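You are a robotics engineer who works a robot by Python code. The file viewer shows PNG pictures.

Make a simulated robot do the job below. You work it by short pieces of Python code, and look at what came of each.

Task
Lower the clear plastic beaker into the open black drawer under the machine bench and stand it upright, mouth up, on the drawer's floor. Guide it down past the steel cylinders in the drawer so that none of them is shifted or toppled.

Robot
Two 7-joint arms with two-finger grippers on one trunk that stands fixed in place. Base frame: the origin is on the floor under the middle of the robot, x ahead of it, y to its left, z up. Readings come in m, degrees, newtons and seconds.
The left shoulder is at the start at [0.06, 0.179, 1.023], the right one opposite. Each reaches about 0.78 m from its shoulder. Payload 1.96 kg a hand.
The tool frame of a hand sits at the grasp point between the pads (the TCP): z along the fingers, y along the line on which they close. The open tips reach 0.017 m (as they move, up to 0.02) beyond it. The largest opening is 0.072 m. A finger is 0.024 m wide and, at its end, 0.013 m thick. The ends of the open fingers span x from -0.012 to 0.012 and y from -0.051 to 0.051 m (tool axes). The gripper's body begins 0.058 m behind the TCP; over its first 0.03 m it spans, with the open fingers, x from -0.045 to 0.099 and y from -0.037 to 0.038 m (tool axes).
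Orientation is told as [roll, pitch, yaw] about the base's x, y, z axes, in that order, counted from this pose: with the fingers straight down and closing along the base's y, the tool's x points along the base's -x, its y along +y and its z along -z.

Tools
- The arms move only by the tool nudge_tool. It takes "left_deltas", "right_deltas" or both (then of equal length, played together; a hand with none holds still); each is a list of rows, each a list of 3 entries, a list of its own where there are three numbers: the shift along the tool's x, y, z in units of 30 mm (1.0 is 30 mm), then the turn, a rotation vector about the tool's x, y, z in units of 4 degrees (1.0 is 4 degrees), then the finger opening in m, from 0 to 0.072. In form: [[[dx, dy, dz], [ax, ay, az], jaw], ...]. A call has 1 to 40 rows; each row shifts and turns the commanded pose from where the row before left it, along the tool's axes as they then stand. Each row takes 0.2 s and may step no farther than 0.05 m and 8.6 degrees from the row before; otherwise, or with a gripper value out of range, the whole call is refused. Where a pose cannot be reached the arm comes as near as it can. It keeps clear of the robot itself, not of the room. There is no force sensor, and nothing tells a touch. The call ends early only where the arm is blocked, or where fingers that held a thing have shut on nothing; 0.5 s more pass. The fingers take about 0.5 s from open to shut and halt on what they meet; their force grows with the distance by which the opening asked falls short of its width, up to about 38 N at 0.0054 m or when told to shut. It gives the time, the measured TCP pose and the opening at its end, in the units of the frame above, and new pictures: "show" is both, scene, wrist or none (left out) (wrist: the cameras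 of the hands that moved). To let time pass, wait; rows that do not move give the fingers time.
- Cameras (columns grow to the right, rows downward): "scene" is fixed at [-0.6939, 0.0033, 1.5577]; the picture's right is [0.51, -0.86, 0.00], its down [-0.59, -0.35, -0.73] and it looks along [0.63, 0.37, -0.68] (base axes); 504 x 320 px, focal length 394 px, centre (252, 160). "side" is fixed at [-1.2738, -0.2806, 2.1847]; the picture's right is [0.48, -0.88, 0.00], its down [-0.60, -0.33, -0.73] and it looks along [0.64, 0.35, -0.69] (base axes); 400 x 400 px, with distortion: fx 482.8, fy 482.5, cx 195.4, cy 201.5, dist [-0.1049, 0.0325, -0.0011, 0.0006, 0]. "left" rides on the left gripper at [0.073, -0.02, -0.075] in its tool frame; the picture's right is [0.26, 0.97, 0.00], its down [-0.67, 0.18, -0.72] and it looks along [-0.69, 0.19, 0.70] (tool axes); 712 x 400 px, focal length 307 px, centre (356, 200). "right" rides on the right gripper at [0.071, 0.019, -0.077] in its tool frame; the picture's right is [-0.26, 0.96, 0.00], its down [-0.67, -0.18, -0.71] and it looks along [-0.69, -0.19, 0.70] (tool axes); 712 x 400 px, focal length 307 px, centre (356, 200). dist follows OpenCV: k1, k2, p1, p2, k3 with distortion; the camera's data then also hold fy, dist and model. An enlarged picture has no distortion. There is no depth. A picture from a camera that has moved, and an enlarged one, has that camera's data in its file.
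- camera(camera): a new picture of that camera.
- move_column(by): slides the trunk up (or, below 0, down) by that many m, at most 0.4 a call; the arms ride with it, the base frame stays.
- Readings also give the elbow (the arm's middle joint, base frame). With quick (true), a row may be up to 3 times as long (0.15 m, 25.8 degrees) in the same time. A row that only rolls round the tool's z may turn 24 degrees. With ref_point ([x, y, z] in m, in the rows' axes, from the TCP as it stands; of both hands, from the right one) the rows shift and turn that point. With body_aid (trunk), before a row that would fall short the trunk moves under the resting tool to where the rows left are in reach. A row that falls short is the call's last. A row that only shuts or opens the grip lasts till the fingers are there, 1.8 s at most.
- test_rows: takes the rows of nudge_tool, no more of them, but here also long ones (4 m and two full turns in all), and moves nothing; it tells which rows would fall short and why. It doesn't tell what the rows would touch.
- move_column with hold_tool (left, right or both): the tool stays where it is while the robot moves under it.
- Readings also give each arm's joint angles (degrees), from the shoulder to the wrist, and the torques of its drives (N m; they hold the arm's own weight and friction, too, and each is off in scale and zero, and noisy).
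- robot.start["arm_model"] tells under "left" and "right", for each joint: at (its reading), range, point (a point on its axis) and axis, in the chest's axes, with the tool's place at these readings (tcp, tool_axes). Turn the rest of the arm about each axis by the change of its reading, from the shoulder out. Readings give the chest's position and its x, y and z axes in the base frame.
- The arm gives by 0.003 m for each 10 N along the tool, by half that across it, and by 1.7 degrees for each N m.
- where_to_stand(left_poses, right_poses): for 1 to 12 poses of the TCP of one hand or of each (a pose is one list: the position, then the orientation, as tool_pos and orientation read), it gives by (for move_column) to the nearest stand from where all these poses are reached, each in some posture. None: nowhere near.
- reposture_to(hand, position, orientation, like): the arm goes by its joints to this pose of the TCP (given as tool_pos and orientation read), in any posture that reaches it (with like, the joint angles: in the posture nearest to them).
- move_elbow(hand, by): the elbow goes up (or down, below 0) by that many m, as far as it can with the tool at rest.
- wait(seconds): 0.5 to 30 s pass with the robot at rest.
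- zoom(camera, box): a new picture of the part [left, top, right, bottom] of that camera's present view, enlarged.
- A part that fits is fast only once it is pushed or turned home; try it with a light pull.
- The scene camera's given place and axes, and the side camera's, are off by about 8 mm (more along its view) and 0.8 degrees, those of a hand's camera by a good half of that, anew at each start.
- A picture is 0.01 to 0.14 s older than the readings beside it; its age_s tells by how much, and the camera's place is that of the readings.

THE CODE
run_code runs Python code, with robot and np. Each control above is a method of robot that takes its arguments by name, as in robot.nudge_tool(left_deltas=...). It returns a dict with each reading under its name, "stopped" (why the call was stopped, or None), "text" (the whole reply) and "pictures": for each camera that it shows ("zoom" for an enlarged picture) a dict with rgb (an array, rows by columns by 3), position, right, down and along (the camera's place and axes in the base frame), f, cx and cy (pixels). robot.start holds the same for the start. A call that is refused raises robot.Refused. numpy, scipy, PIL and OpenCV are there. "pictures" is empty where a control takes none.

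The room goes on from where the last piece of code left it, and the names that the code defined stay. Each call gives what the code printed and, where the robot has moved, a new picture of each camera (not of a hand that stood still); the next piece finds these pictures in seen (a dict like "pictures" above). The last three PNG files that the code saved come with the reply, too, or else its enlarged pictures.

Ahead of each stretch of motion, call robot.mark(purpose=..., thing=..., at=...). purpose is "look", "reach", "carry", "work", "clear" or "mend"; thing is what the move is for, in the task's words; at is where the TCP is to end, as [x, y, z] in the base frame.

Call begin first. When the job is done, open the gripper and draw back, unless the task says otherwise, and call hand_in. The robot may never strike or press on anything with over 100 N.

Request:
begin()

```text
The code runs in /workdir/runs/start0.
time: 0.0
left_tool_pos: [0.1694, 0.5092, 0.836]
left_orientation: [0.0, 0.0, 0.0]
left_opening: 0.0719
left_joint angles: [66.1, 22.9, -5.9, 121.6, 3.9, 35.6, -74.8]
left_joint torques: [-0.57, -9.12, 0.38, -4.98, -0.02, 0.12, -0.11]
left_elbow: [0.1127, 0.304, 1.2588]
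right_tool_pos: [0.2743, 0.0502, 0.836]
right_orientation: [-0.1, 0.0, -0.1]
right_opening: 0.072
right_joint angles: [-65.7, 18.7, -19.8, 129.9, 11.6, 32.9, 37.1]
right_joint torques: [-0.02, -7.28, -1.31, -2.89, 0.04, -0.02, -0.04]
right_elbow: [0.1185, -0.075, 1.2704]
trunk travel left (down, up): [-0.568, 0.422]
chest position: [-0.0003, 0.0014, 1.0234]
chest axes: [[1.0, 0.0, -0.0005], [0.0, 1.0, -0.0016], [0.0005, 0.0016, 1.0]]
at 0 s; pictures: scene, right, left, side
```

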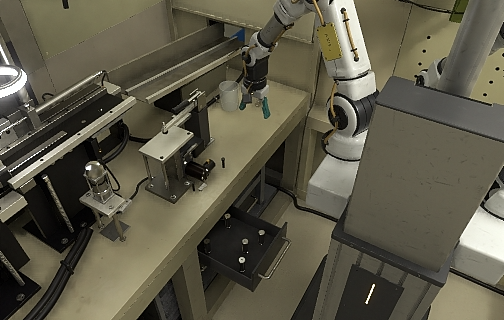

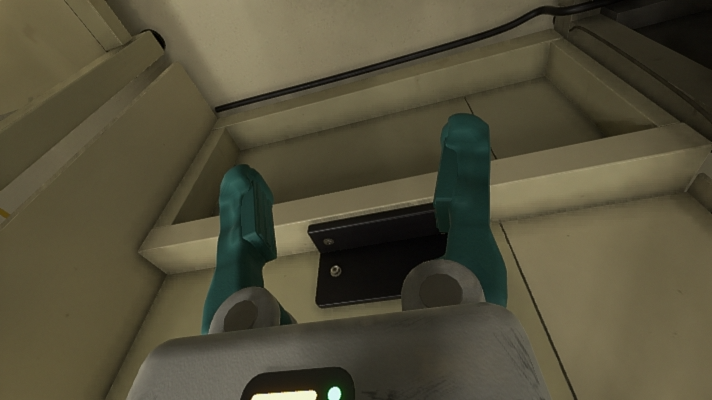

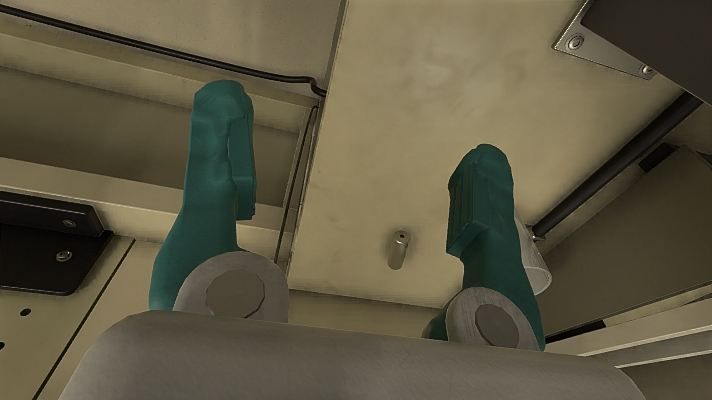

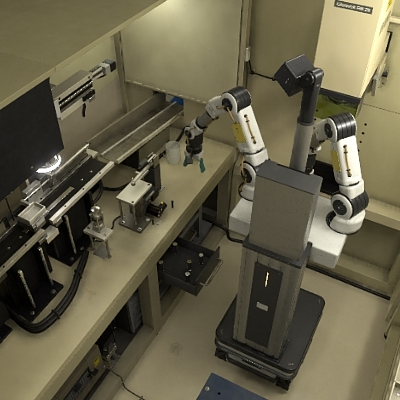

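```python
from PIL import Image
import json
print({k:v for k,v in robot.start.items() if k not in('pictures','text')})
for k,p in robot.start['pictures'].items():
    print(k,{a:b for a,b in p.items() if a!='rgb'}, p['rgb'].shape)
Z={}
def zoom(cam,box,name):
    r=robot.zoom(camera=cam,box=box); p=r['pictures']['zoom']; Z[name]=p
    Image.fromarray(p['rgb']).save(name+'.png'); print(name,p['rgb'].shape,{a:b for a,b in p.items() if a!='rgb'}); return p
zoom('scene',[185,190,305,300],'z_dr')
zoom('scene',[200,50,290,130],'z_bk')
zoom('side',[150,225,230,305],'z_dr2')
```

```text
{'stopped': None, 'time': 0.0, 'left_tool_pos': [0.1694, 0.5092, 0.836], 'left_orientation': [0.0, 0.0, 0.0], 'left_opening': 0.0719, 'left_joint angles': [66.1, 22.9, -5.9, 121.6, 3.9, 35.6, -74.8], 'left_joint torques': [-0.57, -9.12, 0.38, -4.98, -0.02, 0.12, -0.11], 'left_elbow': [0.1127, 0.304, 1.2588], 'right_tool_pos': [0.2743, 0.0502, 0.836], 'right_orientation': [-0.1, 0.0, -0.1], 'right_opening': 0.072, 'right_joint angles': [-65.7, 18.7, -19.8, 129.9, 11.6, 32.9, 37.1], 'right_joint torques': [-0.02, -7.28, -1.31, -2.89, 0.04, -0.02, -0.04], 'right_elbow': [0.1185, -0.075, 1.2704], 'trunk travel left (down, up)': [-0.568, 0.422], 'chest position': [-0.0003, 0.0014, 1.0234], 'chest axes': [[1.0, 0.0, -0.0005], [0.0, 1.0, -0.0016], [0.0005, 0.0016, 1.0]], 'arm_model': {'left': {'at': [66.13, 22.87, -5.92, 121.6, 3.92, 35.62, -74.79], 'range': [[-129.0, 129.0], [-18.0, 155.0], [-147.0, 147.0], [2.0, 147.0], [-164.0, 164.0], [-115.0, 55.0], [-172.0, 172.0]], 'point': [[0.0595, 0.177, -0.0993], [0.0595, 0.1769, 0.0007], [0.0722, 0.2055, 0.0754], [0.1114, 0.3028, 0.2363], [0.1364, 0.3858, 0.1752], [0.1691, 0.5059, 0.0026], [0.1691, 0.5062, -0.0674]], 'axis': [[-0.0005, -0.0016, 1.0], [-0.9145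, 0.4047, 0.0002], [-0.1568, -0.3539, -0.922], [-0.9481, 0.3155, 0.0401], [-0.1536, -0.5645, 0.811], [-0.9649, 0.2626, 0.0001], [-0.0007, -0.0031, 1.0]], 'slides': [False, False, False, False, False, False, False], 'tcp': [0.1692, 0.5065, -0.1854], 'tool_axes': [[-1.0, 0.0002, -0.0007], [0.0002, 1.0, 0.0031], [0.0007, 0.0031, -1.0]]}, 'right': {'at': [-65.68, 18.75, -19.79, 129.9, 11.59, 32.92, 37.12], 'range': [[-129.0, 129.0], [-18.0, 155.0], [-147.0, 147.0], [2.0, 147.0], [-164.0, 164.0], [-115.0, 55.0], [-172.0, 172.0]], 'point': [[0.0595, -0.1801, -0.0999], [0.0595, -0.1802, 0.0001], [0.0701, -0.1566, 0.0769], [0.1184, -0.0783, 0.2455], [0.1803, -0.0227, 0.1799], [0.2727, 0.0475, 0.0014], [0.2727, 0.0476, -0.0686]], 'axis': [[0.0005, 0.0016, -1.0], [-0.9113, 0.4118, 0.0002], [0.1319, 0.2913, 0.9475], [-0.7254, 0.6798, -0.1081], [0.4338, 0.3295, -0.8386], [-0.6031, 0.7976, 0.0014], [0.0004, 0.002, -1.0]], 'slides': [False, False, False, False, False, False, False], 'tcp': [0.2727, 0.0479, -0.1866], 'tool_axes': [[-1.0, 0.0005, -0.0004], [0.0005, 1.0, 0.002], [0.0004, 0.002, -1.0]]}}}
scene {'position': array([-0.6939,  0.0033,  1.5577]), 'right': array([ 0.5087, -0.8609,  0.    ]), 'down': array([-0.5852, -0.3458, -0.7335]), 'along': array([ 0.6314,  0.3731, -0.6797]), 'f': 394.5, 'cx': 252.0, 'cy': 160.0, 'age_s': 0.105} (320, 504, 3)
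right {'position': array([0.2027, 0.0709, 0.9141]), 'right': array([ 2.631e-01,  9.647e-01, -3.000e-04]), 'down': array([ 0.6741, -0.1836,  0.7155]), 'along': array([ 0.6901, -0.1885, -0.6987]), 'f': 306.9, 'cx': 356.0, 'cy': 200.0, 'age_s': 0.122} (400, 712, 3)
left {'position': array([0.0982, 0.4907, 0.9081]), 'right': array([-2.616e-01,  9.652e-01, -1.000e-04]), 'down': array([0.6754, 0.1831, 0.7144]), 'along': array([ 0.6895,  0.1867, -0.6998]), 'f': 306.9, 'cx': 356.0, 'cy': 200.0, 'age_s': 0.11} (400, 712, 3)
side {'position': array([-1.2738, -0.2806,  2.1847]), 'right': array([ 0.4821, -0.8761,  0.    ]), 'down': array([-0.6017, -0.3311, -0.7269]), 'along': array([ 0.6368,  0.3504, -0.6868]), 'f': 482.8, 'cx': 195.4, 'cy': 201.5, 'fy': 482.5, 'dist': array([-0.1049,  0.0325, -0.0011,  0.0006,  0.    ]), 'model': 'radial', 'age_s': 0.121} (400, 400, 3)
z_dr (320, 504, 3) {'position': array([-0.6939,  0.0033,  1.5577]), 'right': array([ 0.5087, -0.8609,  0.    ]), 'down': array([-0.5852, -0.3458, -0.7335]), 'along': array([ 0.6314,  0.3731, -0.6797]), 'f': 1147.7, 'cx': 272.4, 'cy': -87.3, 'age_s': 0.105}
z_bk (320, 504, 3) {'position': array([-0.6939,  0.0033,  1.5577]), 'right': array([ 0.5087, -0.8609,  0.    ]), 'down': array([-0.5852, -0.3458, -0.7335]), 'along': array([ 0.6314,  0.3731, -0.6797]), 'f': 1578.1, 'cx': 280.0, 'cy': 440.0, 'age_s': 0.105}
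z_dr2 (400, 400, 3) {'position': array([-1.2738, -0.2806,  2.1847]), 'right': array([ 0.4821, -0.8761,  0.    ]), 'down': array([-0.6017, -0.3311, -0.7269]), 'along': array([ 0.6368,  0.3504, -0.6868]), 'f': 2391.1, 'cx': 226.8, 'cy': -116.5, 'age_s': 0.121}
at 0 s; pictures: z_dr.png, z_bk.png, z_dr2.png
```

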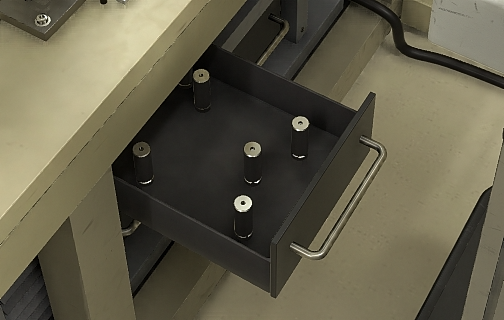

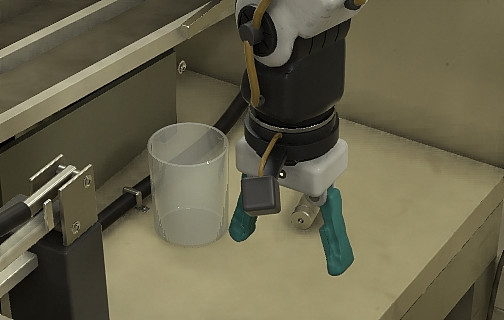

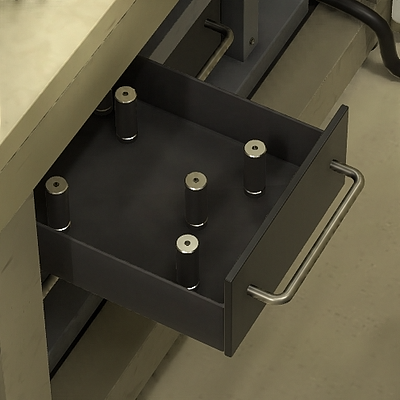

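```python
def zoom(cam,box,name,up=2):
    r=robot.zoom(camera=cam,box=box); p=r['pictures']['zoom']; Z[name]=p
    im=Image.fromarray(p['rgb']); im=im.resize((im.width*up,im.height*up),Image.LANCZOS); im.save(name+'.png'); print(name,p['rgb'].shape,p['f'],p['cx'],p['cy']); return p
zoom('scene',[190,205,295,295],'a1')
zoom('side',[155,232,225,302],'a2')
zoom('left',[356,150,596,320],'a3')
```

```text
a1 (320, 504, 3) 1402.7 285.8 -160.0
a2 (400, 400, 3) 2733.6 230.7 -172.9
a3 (400, 712, 3) 722.1 73.6 117.6
at 0 s; pictures: a1.png, a2.png, a3.png
```

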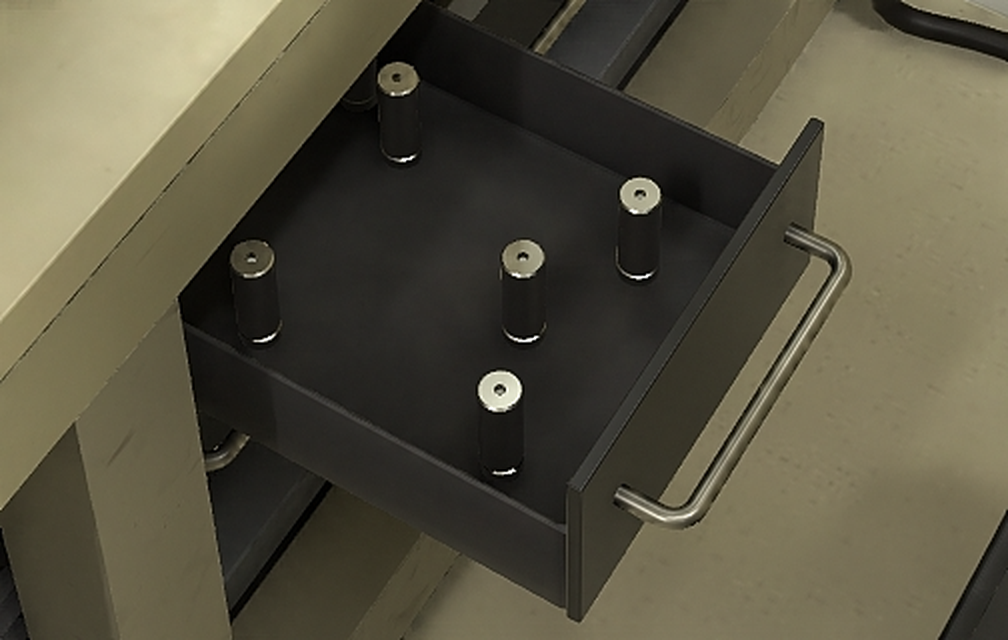

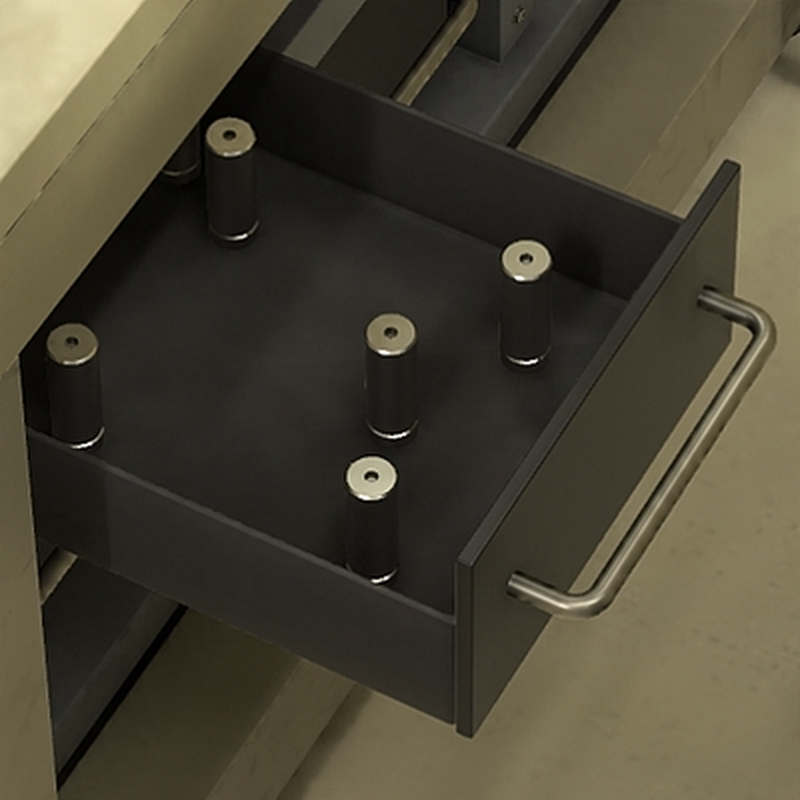

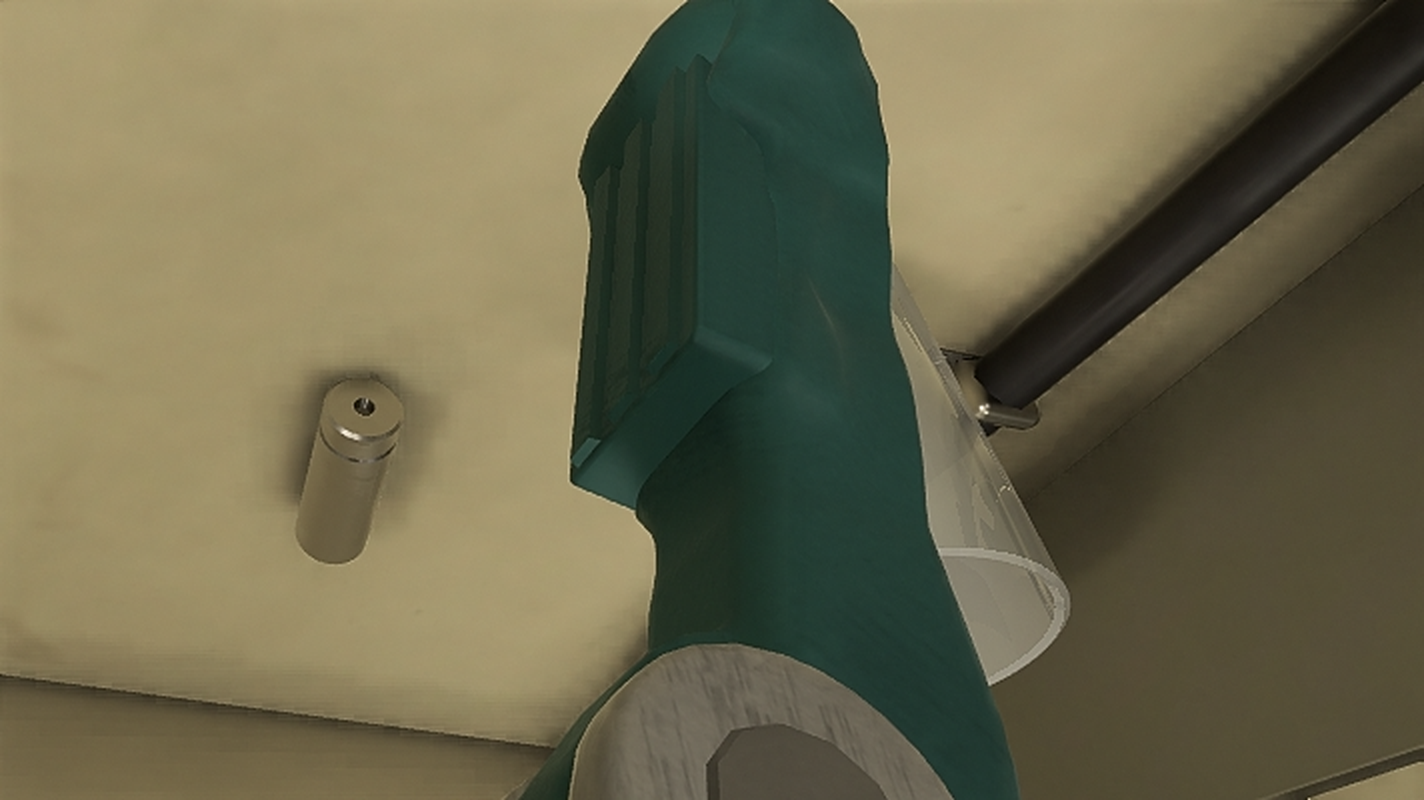

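```python
zoom('scene',[212,70,272,124],'b1')
zoom('side',[152,122,219,189],'b2')
p=robot.camera(camera='left')['pictures']['left']; Z['L0']=p
Image.fromarray(p['rgb']).resize((1424,800),Image.LANCZOS).save('L0.png')
```

```text
b1 (320, 504, 3) 2337.9 311.3 533.3
b2 (400, 400, 3) 2869.4 259.0 474.3
at 0 s; pictures: b1.png, b2.png, L0.png
```

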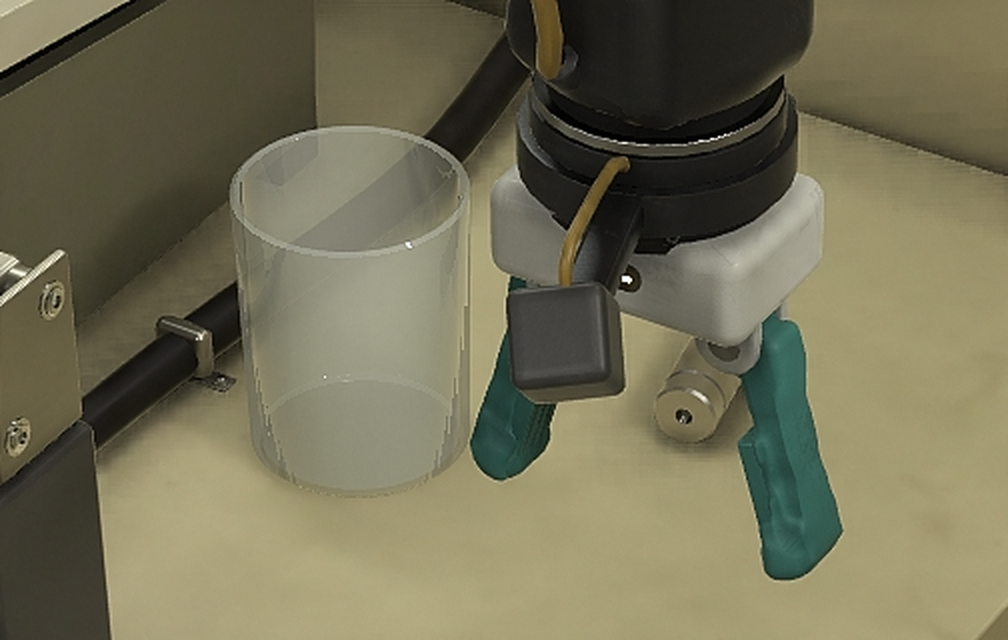

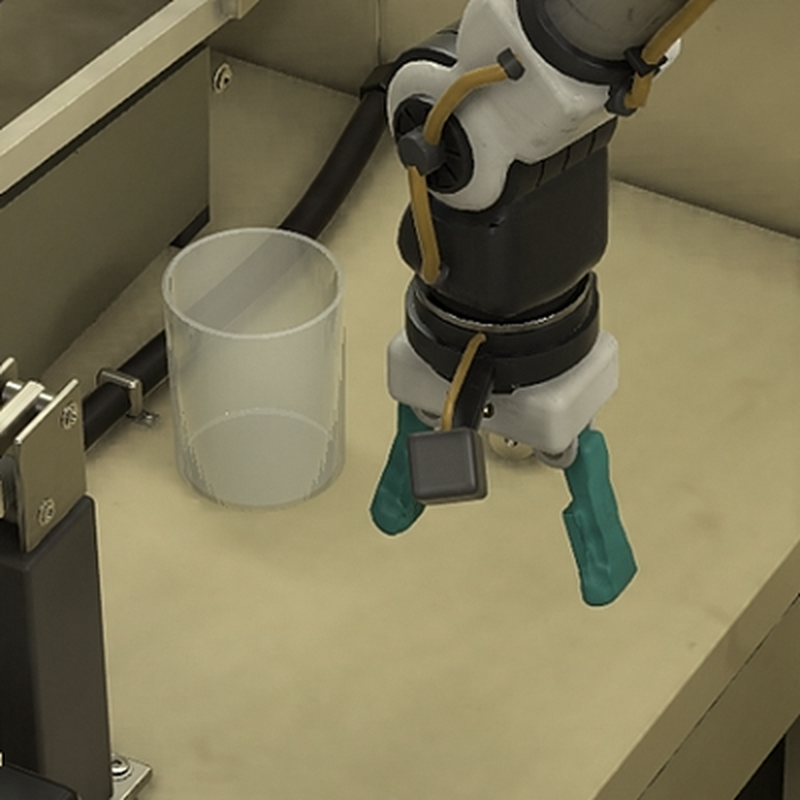

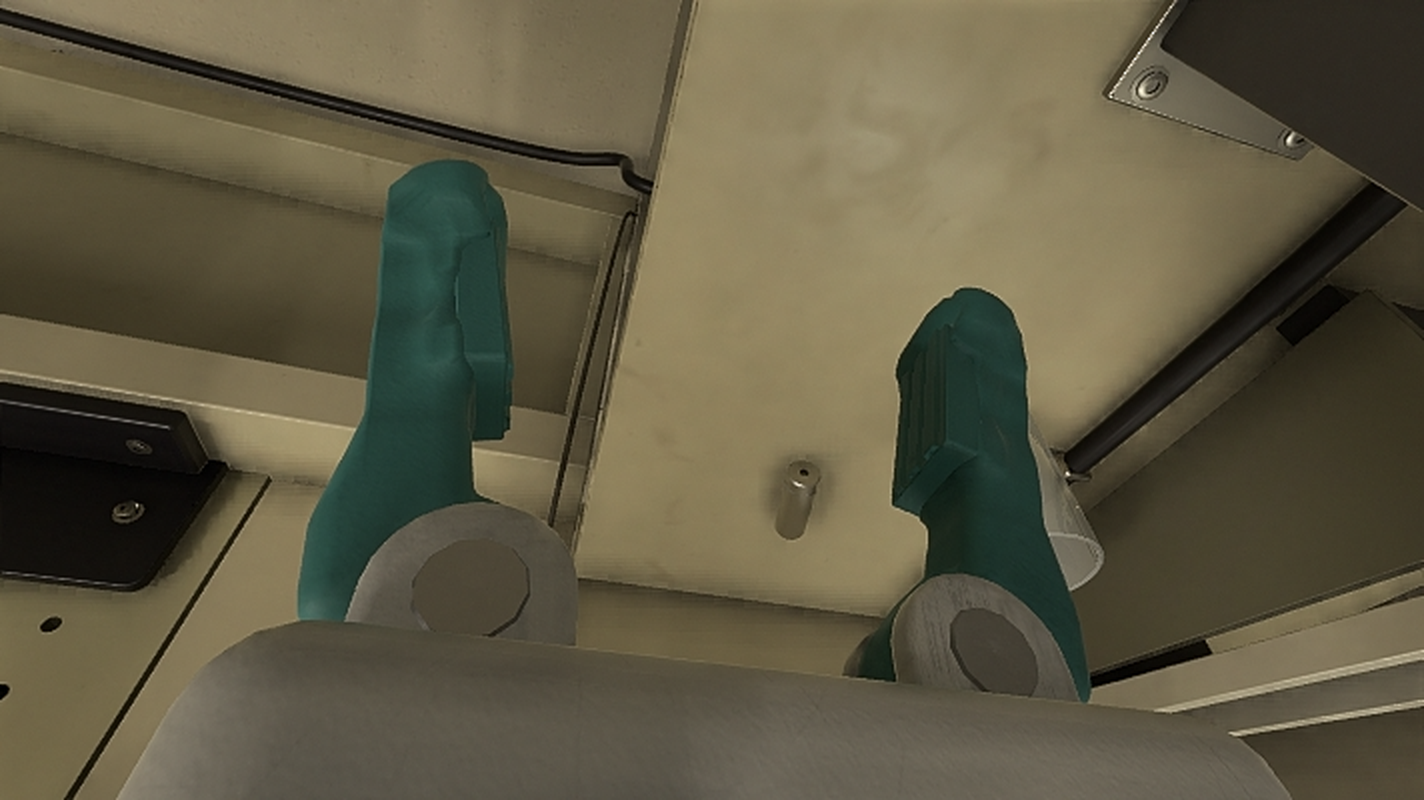

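```python
from scipy.optimize import least_squares
from scipy.spatial.transform import Rotation as Rot
def ray(p,u,v,up=2):
    u=u/up; v=v/up
    d=p['along']+p['right']*(u-p['cx'])/p['f']+p['down']*(v-p['cy'])/p.get('fy',p['f'])
    return np.array(p['position']),d/np.linalg.norm(d)
def proj(p,X,up=2):
    d=np.atleast_2d(X)-p['position']; z=d@p['along']
    return np.squeeze(np.stack([(d@p['right'])/z*p['f']+p['cx'],(d@p['down'])/z*p.get('fy',p['f'])+p['cy']],-1)*up)
def tri(*rs):
    A=np.zeros((3,3));b=np.zeros(3)
    for o,d in rs:
        M=np.eye(3)-np.outer(d,d);A+=M;b+=M@o
    X=np.linalg.solve(A,b)
    return X,[float(np.linalg.norm(np.cross(X-o,d)).round(4)) for o,d in rs]
def onz(r,z):
    o,d=r; return o+d*(z-o[2])/d[2]
np.set_printoptions(precision=4,suppress=True)
print('hole',tri(ray(Z['a3'],364,406),ray(Z['b1'],683,417)))
print('hole3',tri(ray(Z['a3'],364,406),ray(Z['b1'],683,417),ray(Z['b2'],511,441)))
print('bolt?',tri(ray(Z['L0'],1151,84),ray(Z['b2'],120,766)))
print('plate corner',tri(ray(Z['L0'],1106,95),ray(Z['b2'],152,768)))
cs={'A':((397,77),(230,135)),'B':((640,194),(526,259)),'C':((523,257),(391,332)),'D':((500,389),(371,477)),'E':((251,257),(71,342))}
for k,(a,b) in cs.items(): print(k,tri(ray(Z['a1'],*a),ray(Z['a2'],*b)))
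print('front corner',tri(ray(Z['a1'],823,122),ray(Z['a2'],739,164)))
print('front corner2',tri(ray(Z['a1'],581,490),ray(Z['a2'],471,566)))
print('front corner3',tri(ray(Z['a1'],580,621),ray(Z['a2'],471,738)))
print('rim',tri(ray(Z['b1'],350,191),ray(Z['b2'],253,283)))
```

```text
hole (array([0.3642, 0.6132, 0.6959]), [0.0097, 0.0097])
hole3 (array([0.4022, 0.6372, 0.6669]), [0.0118, 0.0098, 0.009])
bolt? (array([0.1326, 0.6668, 0.6802]), [0.0073, 0.0073])
plate corner (array([0.1399, 0.6559, 0.6781]), [0.0077, 0.0077])
A (array([0.1246, 0.6051, 0.3194]), [0.0043, 0.0043])
B (array([0.0595, 0.4153, 0.4114]), [0.0058, 0.0058])
C (array([0.0122, 0.455 , 0.3886]), [0.0055, 0.0055])
D (array([-0.0606,  0.4235,  0.3915]), [0.0054, 0.0054])
E (array([-0.0366,  0.588 ,  0.3545]), [0.0042, 0.0042])
front corner (array([0.0511, 0.3162, 0.5384]), [0.0053, 0.0053])
front corner2 (array([-0.121 ,  0.3433,  0.4537]), [0.0055, 0.0055])
front corner3 (array([-0.1228,  0.3423,  0.3428]), [0.0053, 0.0053])
rim (array([0.3995, 0.7614, 0.7181]), [0.0071, 0.0071])
at 0 s; pictures: none, as the robot has not moved
```

```python
import cv2
def mosaic(cam,W,H,n,f0,cx0,cy0):
    # undistorted mosaic at n x resolution
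    out=np.zeros((H*n,W*n,3),np.uint8); base=None
    for i in range(n):
        for j in range(n):
            p=robot.zoom(camera=cam,box=[W*j/n,H*i/n,W*(j+1)/n,H*(i+1)/n])['pictures']['zoom']
            s=f0*n/p['f']
            # pixel-centre convention: continuous coords u = idx+0.5
            M=np.array([[s,0,(0.5-p['cx'])*s+cx0*n-0.5],[0,s,(0.5-p['cy'])*s+cy0*n-0.5]])
            w=cv2.warpAffine(p['rgb'],M,(W*n,H*n),flags=cv2.INTER_LINEAR,borderMode=cv2.BORDER_REPLICATE)
            m=cv2.warpAffine(np.ones(p['rgb'].shape[:2],np.uint8),M,(W*n,H*n),flags=cv2.INTER_NEAREST)>0
            out[m]=w[m]; base=p
    q={k:base[k] for k in('position','right','down','along')}; q.update(f=f0*n,cx=cx0*n,cy=cy0*n,rgb=out); return q
Z['S']=mosaic('scene',504,320,4,394.5,252,160)
Z['D']=mosaic('side',400,400,4,482.8,195.4,201.5)
Z['L']=mosaic('left',712,400,2,306.9,356,200)
Z['R']=mosaic('right',712,400,2,306.9,356,200)
for k in 'LSDR': Image.fromarray(Z[k]['rgb']).save(k+'.png')
```

```text
at 0 s; pictures: L.png, D.png, R.png
```

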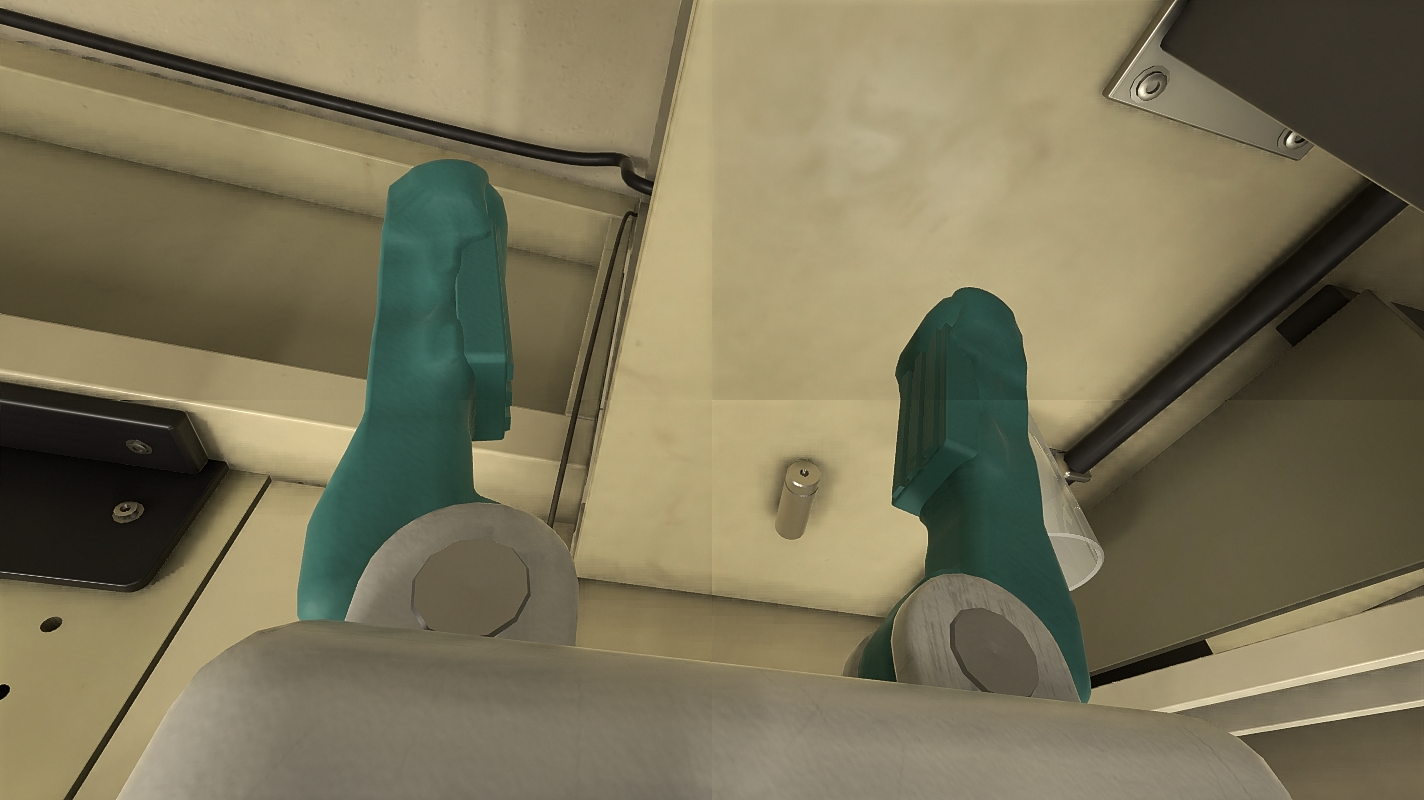

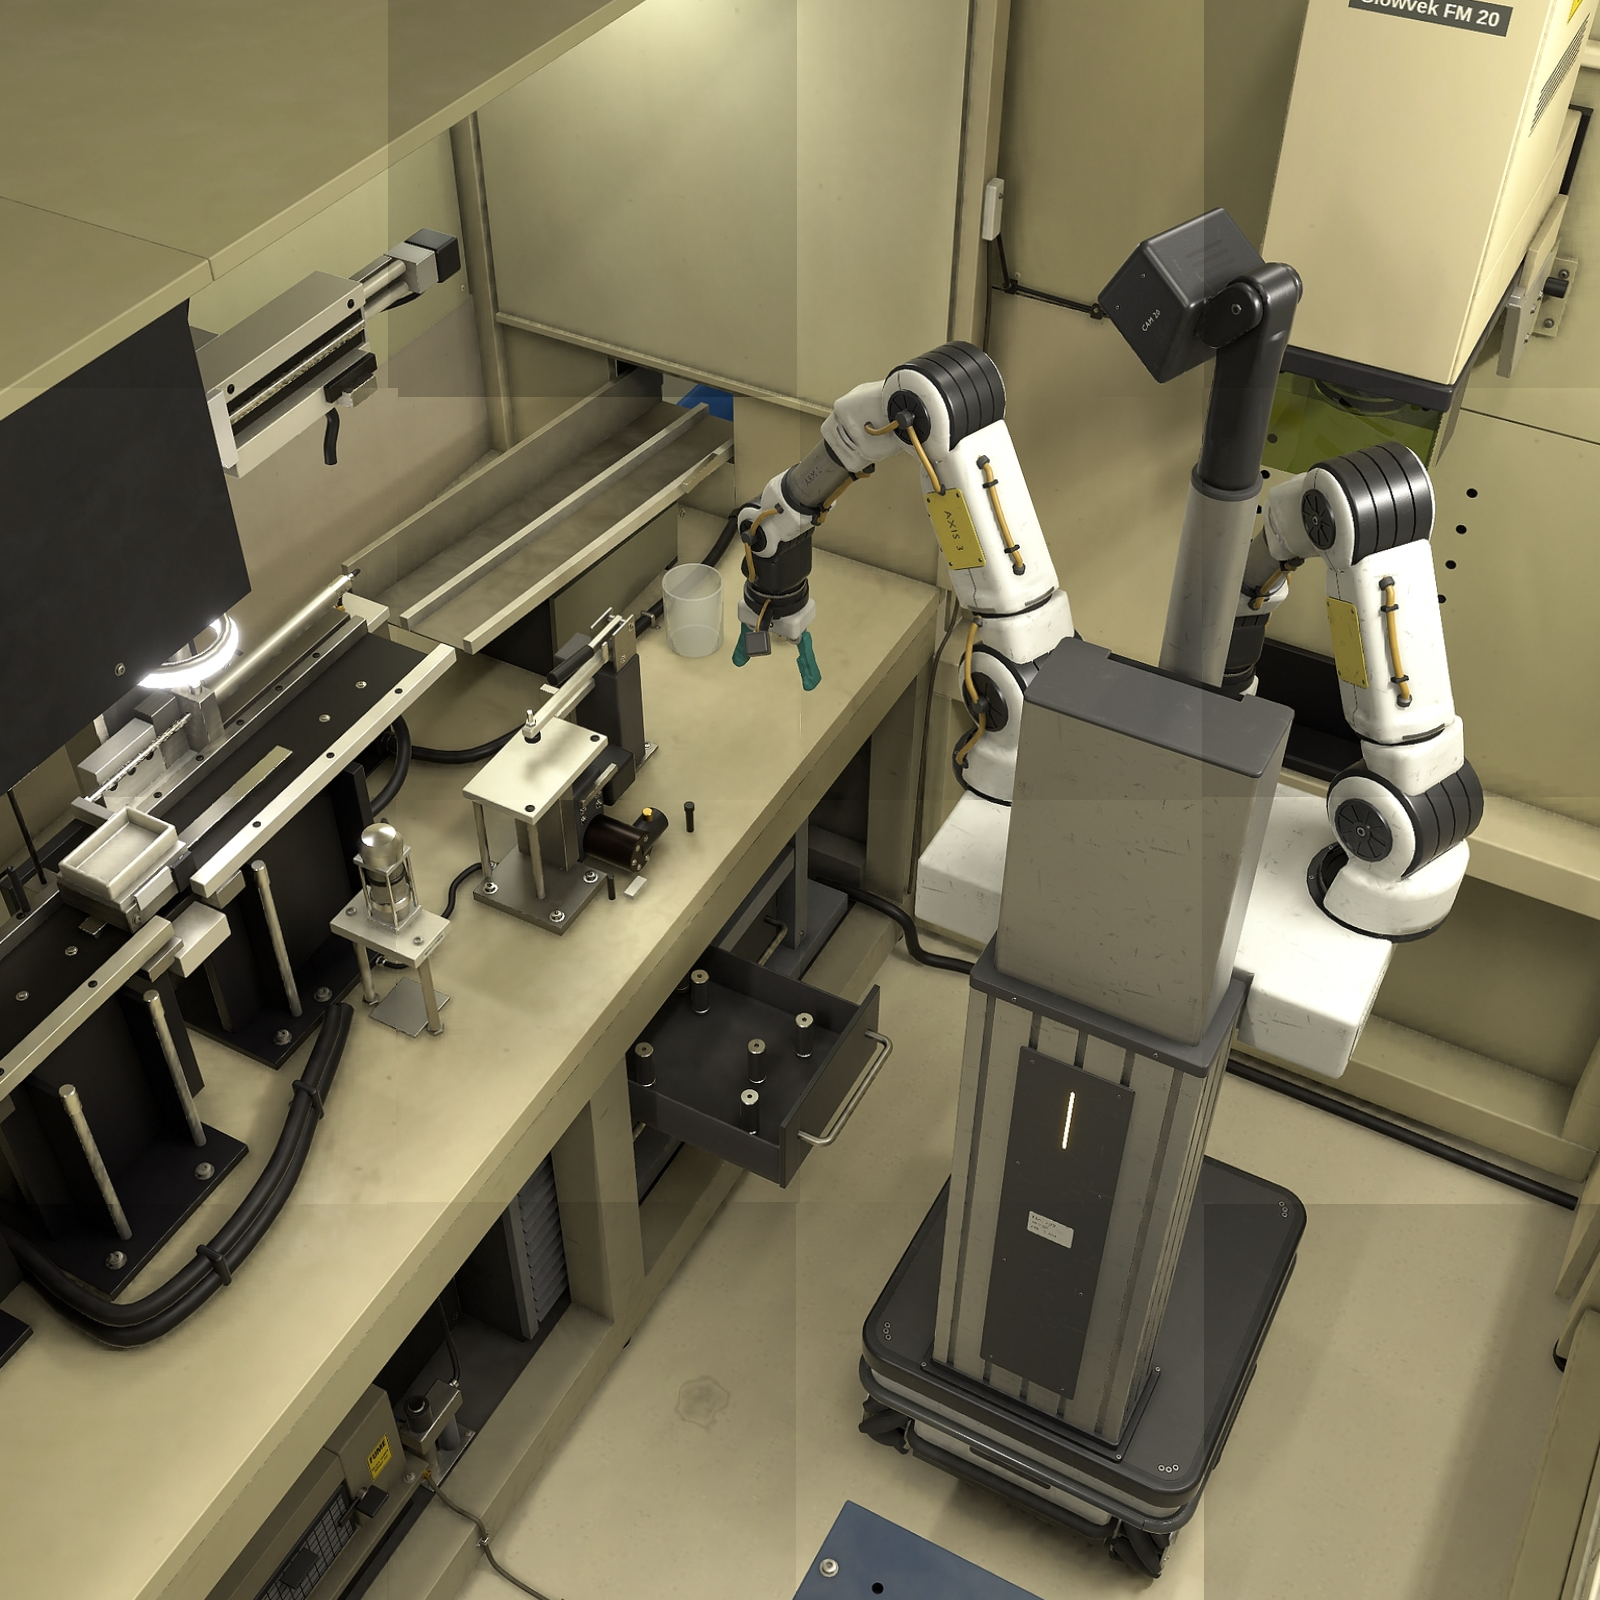

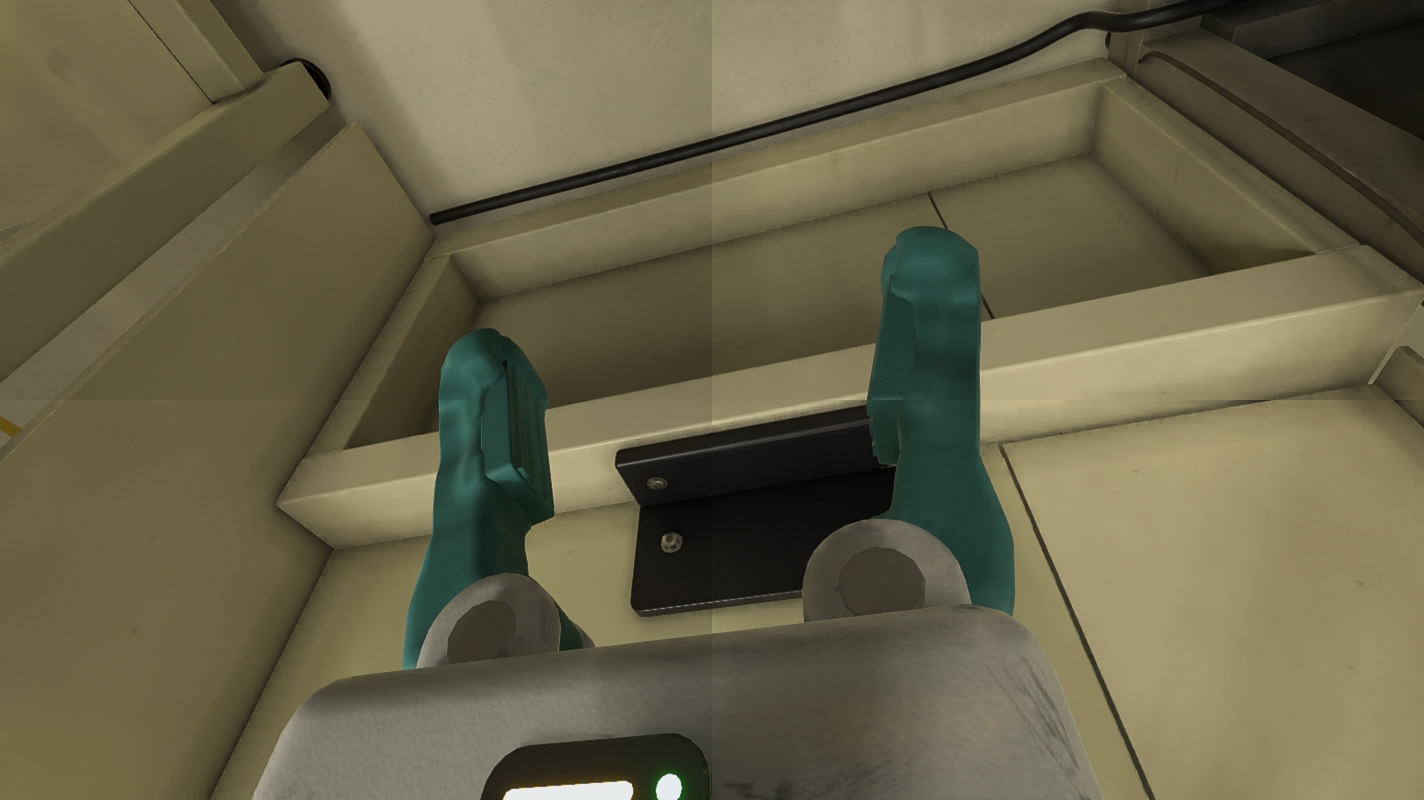

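View /workdir/runs/start0/S.png

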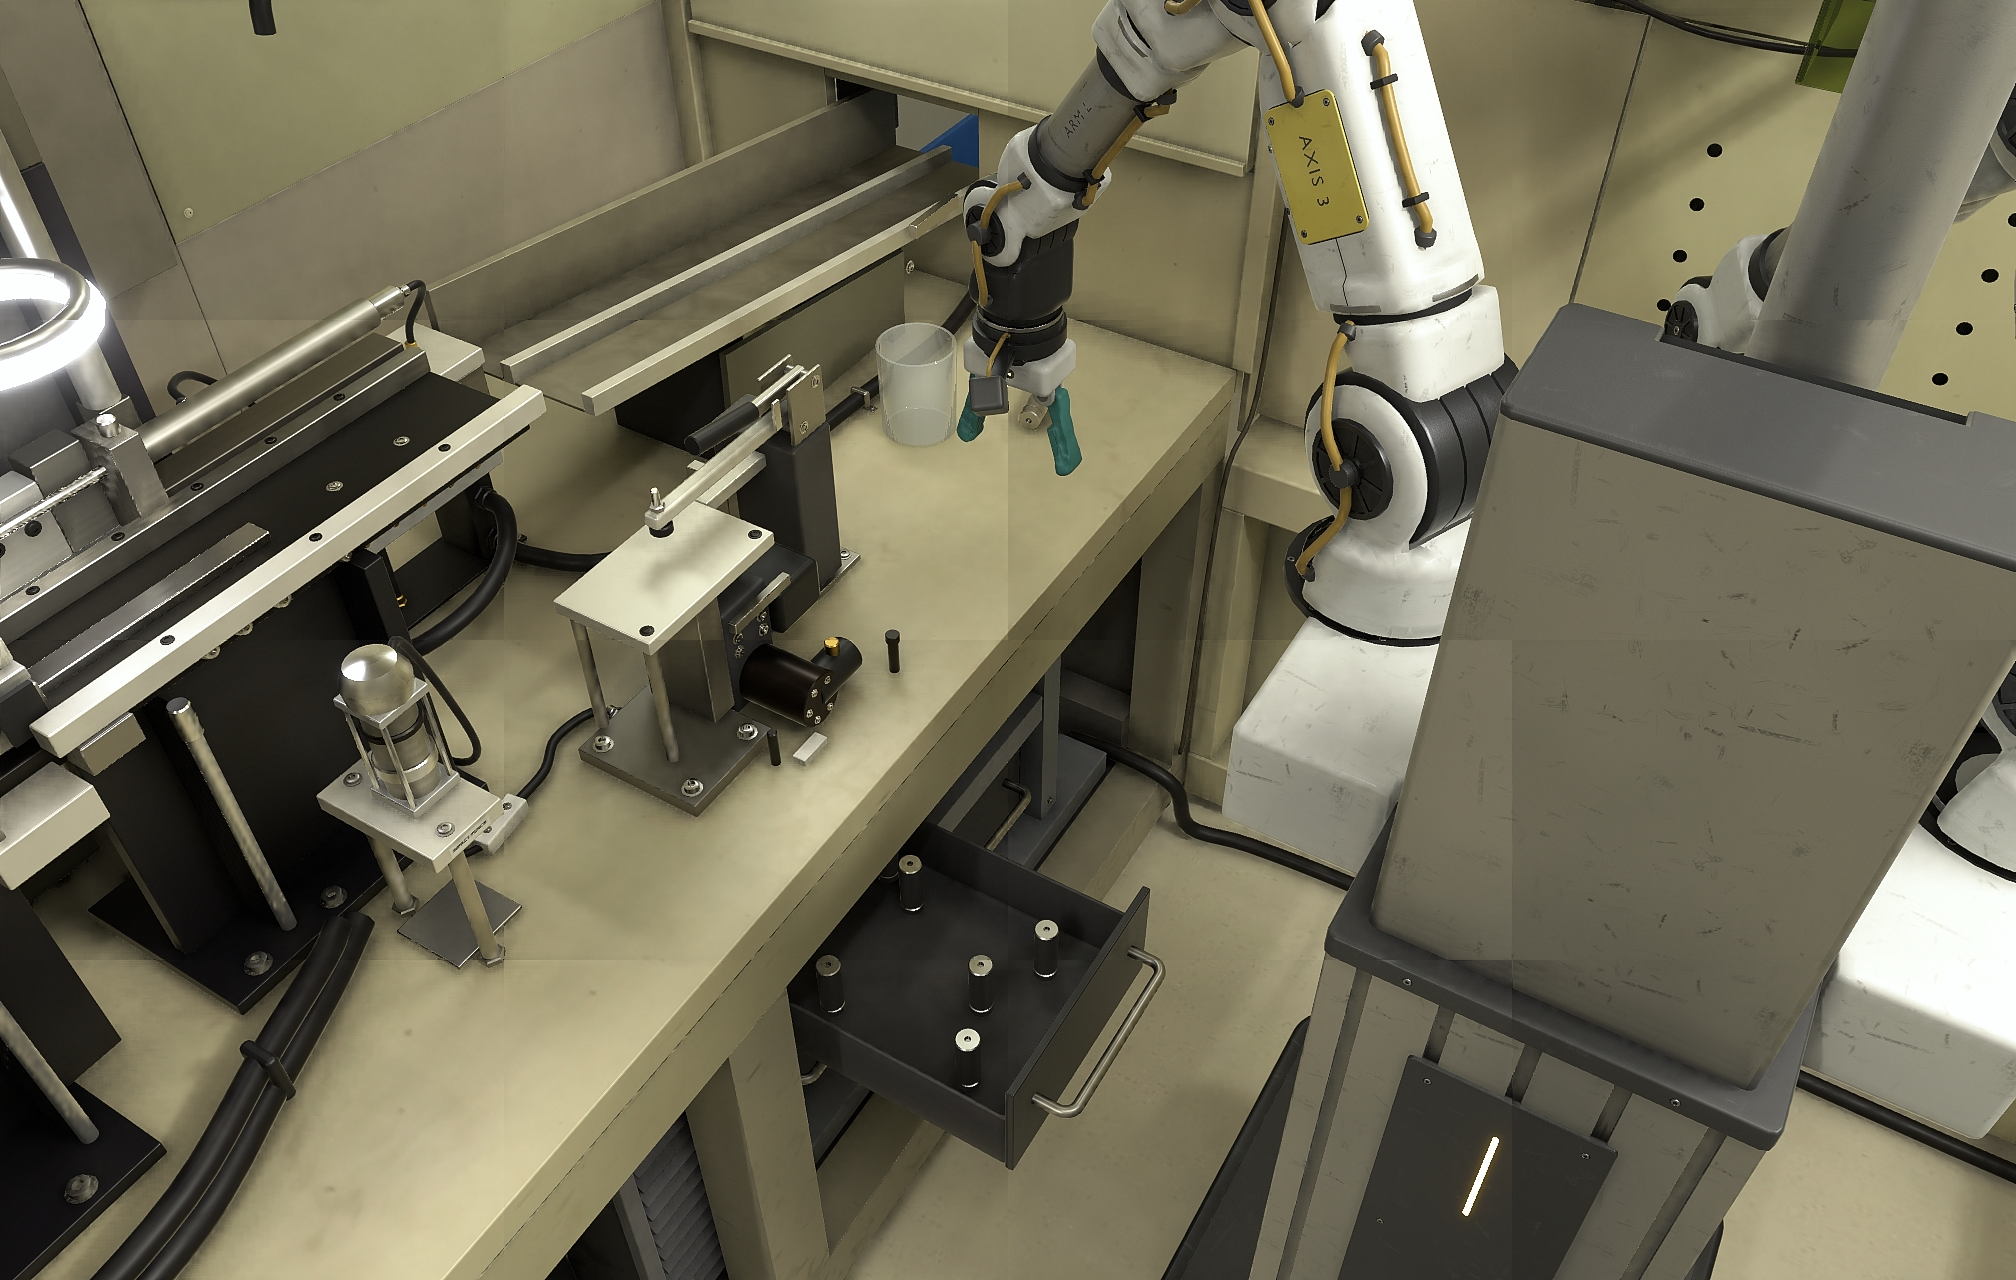

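```python
def Rcam(p): 
    M=np.stack([p['right'],p['down'],p['along']],1); U,_,Vt=np.linalg.svd(M); return U@Vt
def segs(p,minlen=50):
    g=cv2.cvtColor(p['rgb'],cv2.COLOR_RGB2GRAY)
    g=(255*(g/255.)**0.7).astype(np.uint8)
    l=cv2.createLineSegmentDetector().detect(g)[0].reshape(-1,4)+0.5
    L=np.hypot(l[:,2]-l[:,0],l[:,3]-l[:,1])
    k=(L>minlen)&(abs(l[:,2]-l[:,0])>0.004*L)&(abs(l[:,3]-l[:,1])>0.004*L)
    l=l[k];L=L[k]
    a=np.c_[(l[:,0]-p['cx'])/p['f'],(l[:,1]-p['cy'])/p['f'],np.ones(len(l))]
    b=np.c_[(l[:,2]-p['cx'])/p['f'],(l[:,3]-p['cy'])/p['f'],np.ones(len(l))]
    n=np.cross(a,b);n/=np.linalg.norm(n,axis=1)[:,None]
    return l,L,n
def manh(p,name,mask=None,minlen=50):
    l,L,n=segs(p,minlen)
    if mask is not None:
        k=mask((l[:,0]+l[:,2])/2,(l[:,1]+l[:,3])/2); l,L,n=l[k],L[k],n[k]
    R0=Rcam(p); w=np.zeros(3)
    for th in [4,3,2,1,0.6,0.4]:
        N=n@(Rot.from_rotvec(w).as_matrix()@R0).T
        ax=np.argmin(abs(N),1); k=abs(N).min(1)<np.radians(th)
        f=lambda w:((n[k]@(Rot.from_rotvec(w).as_matrix()@R0).T)[np.arange(k.sum()),ax[k]])*L[k]
        s=least_squares(f,w,loss='soft_l1',f_scale=0.3); w=s.x
    cov=np.linalg.inv(s.jac.T@s.jac)*np.mean(s.fun**2)
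    print(name,'corr deg',np.degrees(w),'sd',np.degrees(np.sqrt(np.diag(cov))),k.sum(),len(k),np.bincount(ax[k]))
    im=p['rgb'].copy()
    for s_,a_,k_ in zip(l,ax,k):
        cv2.line(im,(int(s_[0]),int(s_[1])),(int(s_[2]),int(s_[3])),[(255,0,0),(0,255,0),(0,100,255)][a_] if k_ else (255,0,255),2)
    Image.fromarray(im).resize((im.shape[1]*2//3,im.shape[0]*2//3)).save('m_'+name+'.png')
    return w
W={k:manh(Z[k],k) for k in 'RLSD'}
```

```text
R corr deg [-0.0733  0.4524 -0.2926] sd [0.042  0.0516 0.052 ] 57 89 [ 6 33 18]
L corr deg [-0.1875 -0.0945  0.0393] sd [0.0373 0.0853 0.0396] 62 111 [16 32 14]
S corr deg [-0.2504  0.1146  0.0293] sd [0.0135 0.0161 0.0129] 242 349 [106  55  81]
D corr deg [-0.1215  0.221  -0.2933] sd [0.0119 0.0198 0.012 ] 294 384 [130  75  89]
at 0 s; pictures: m_L.png, m_S.png, m_D.png
```

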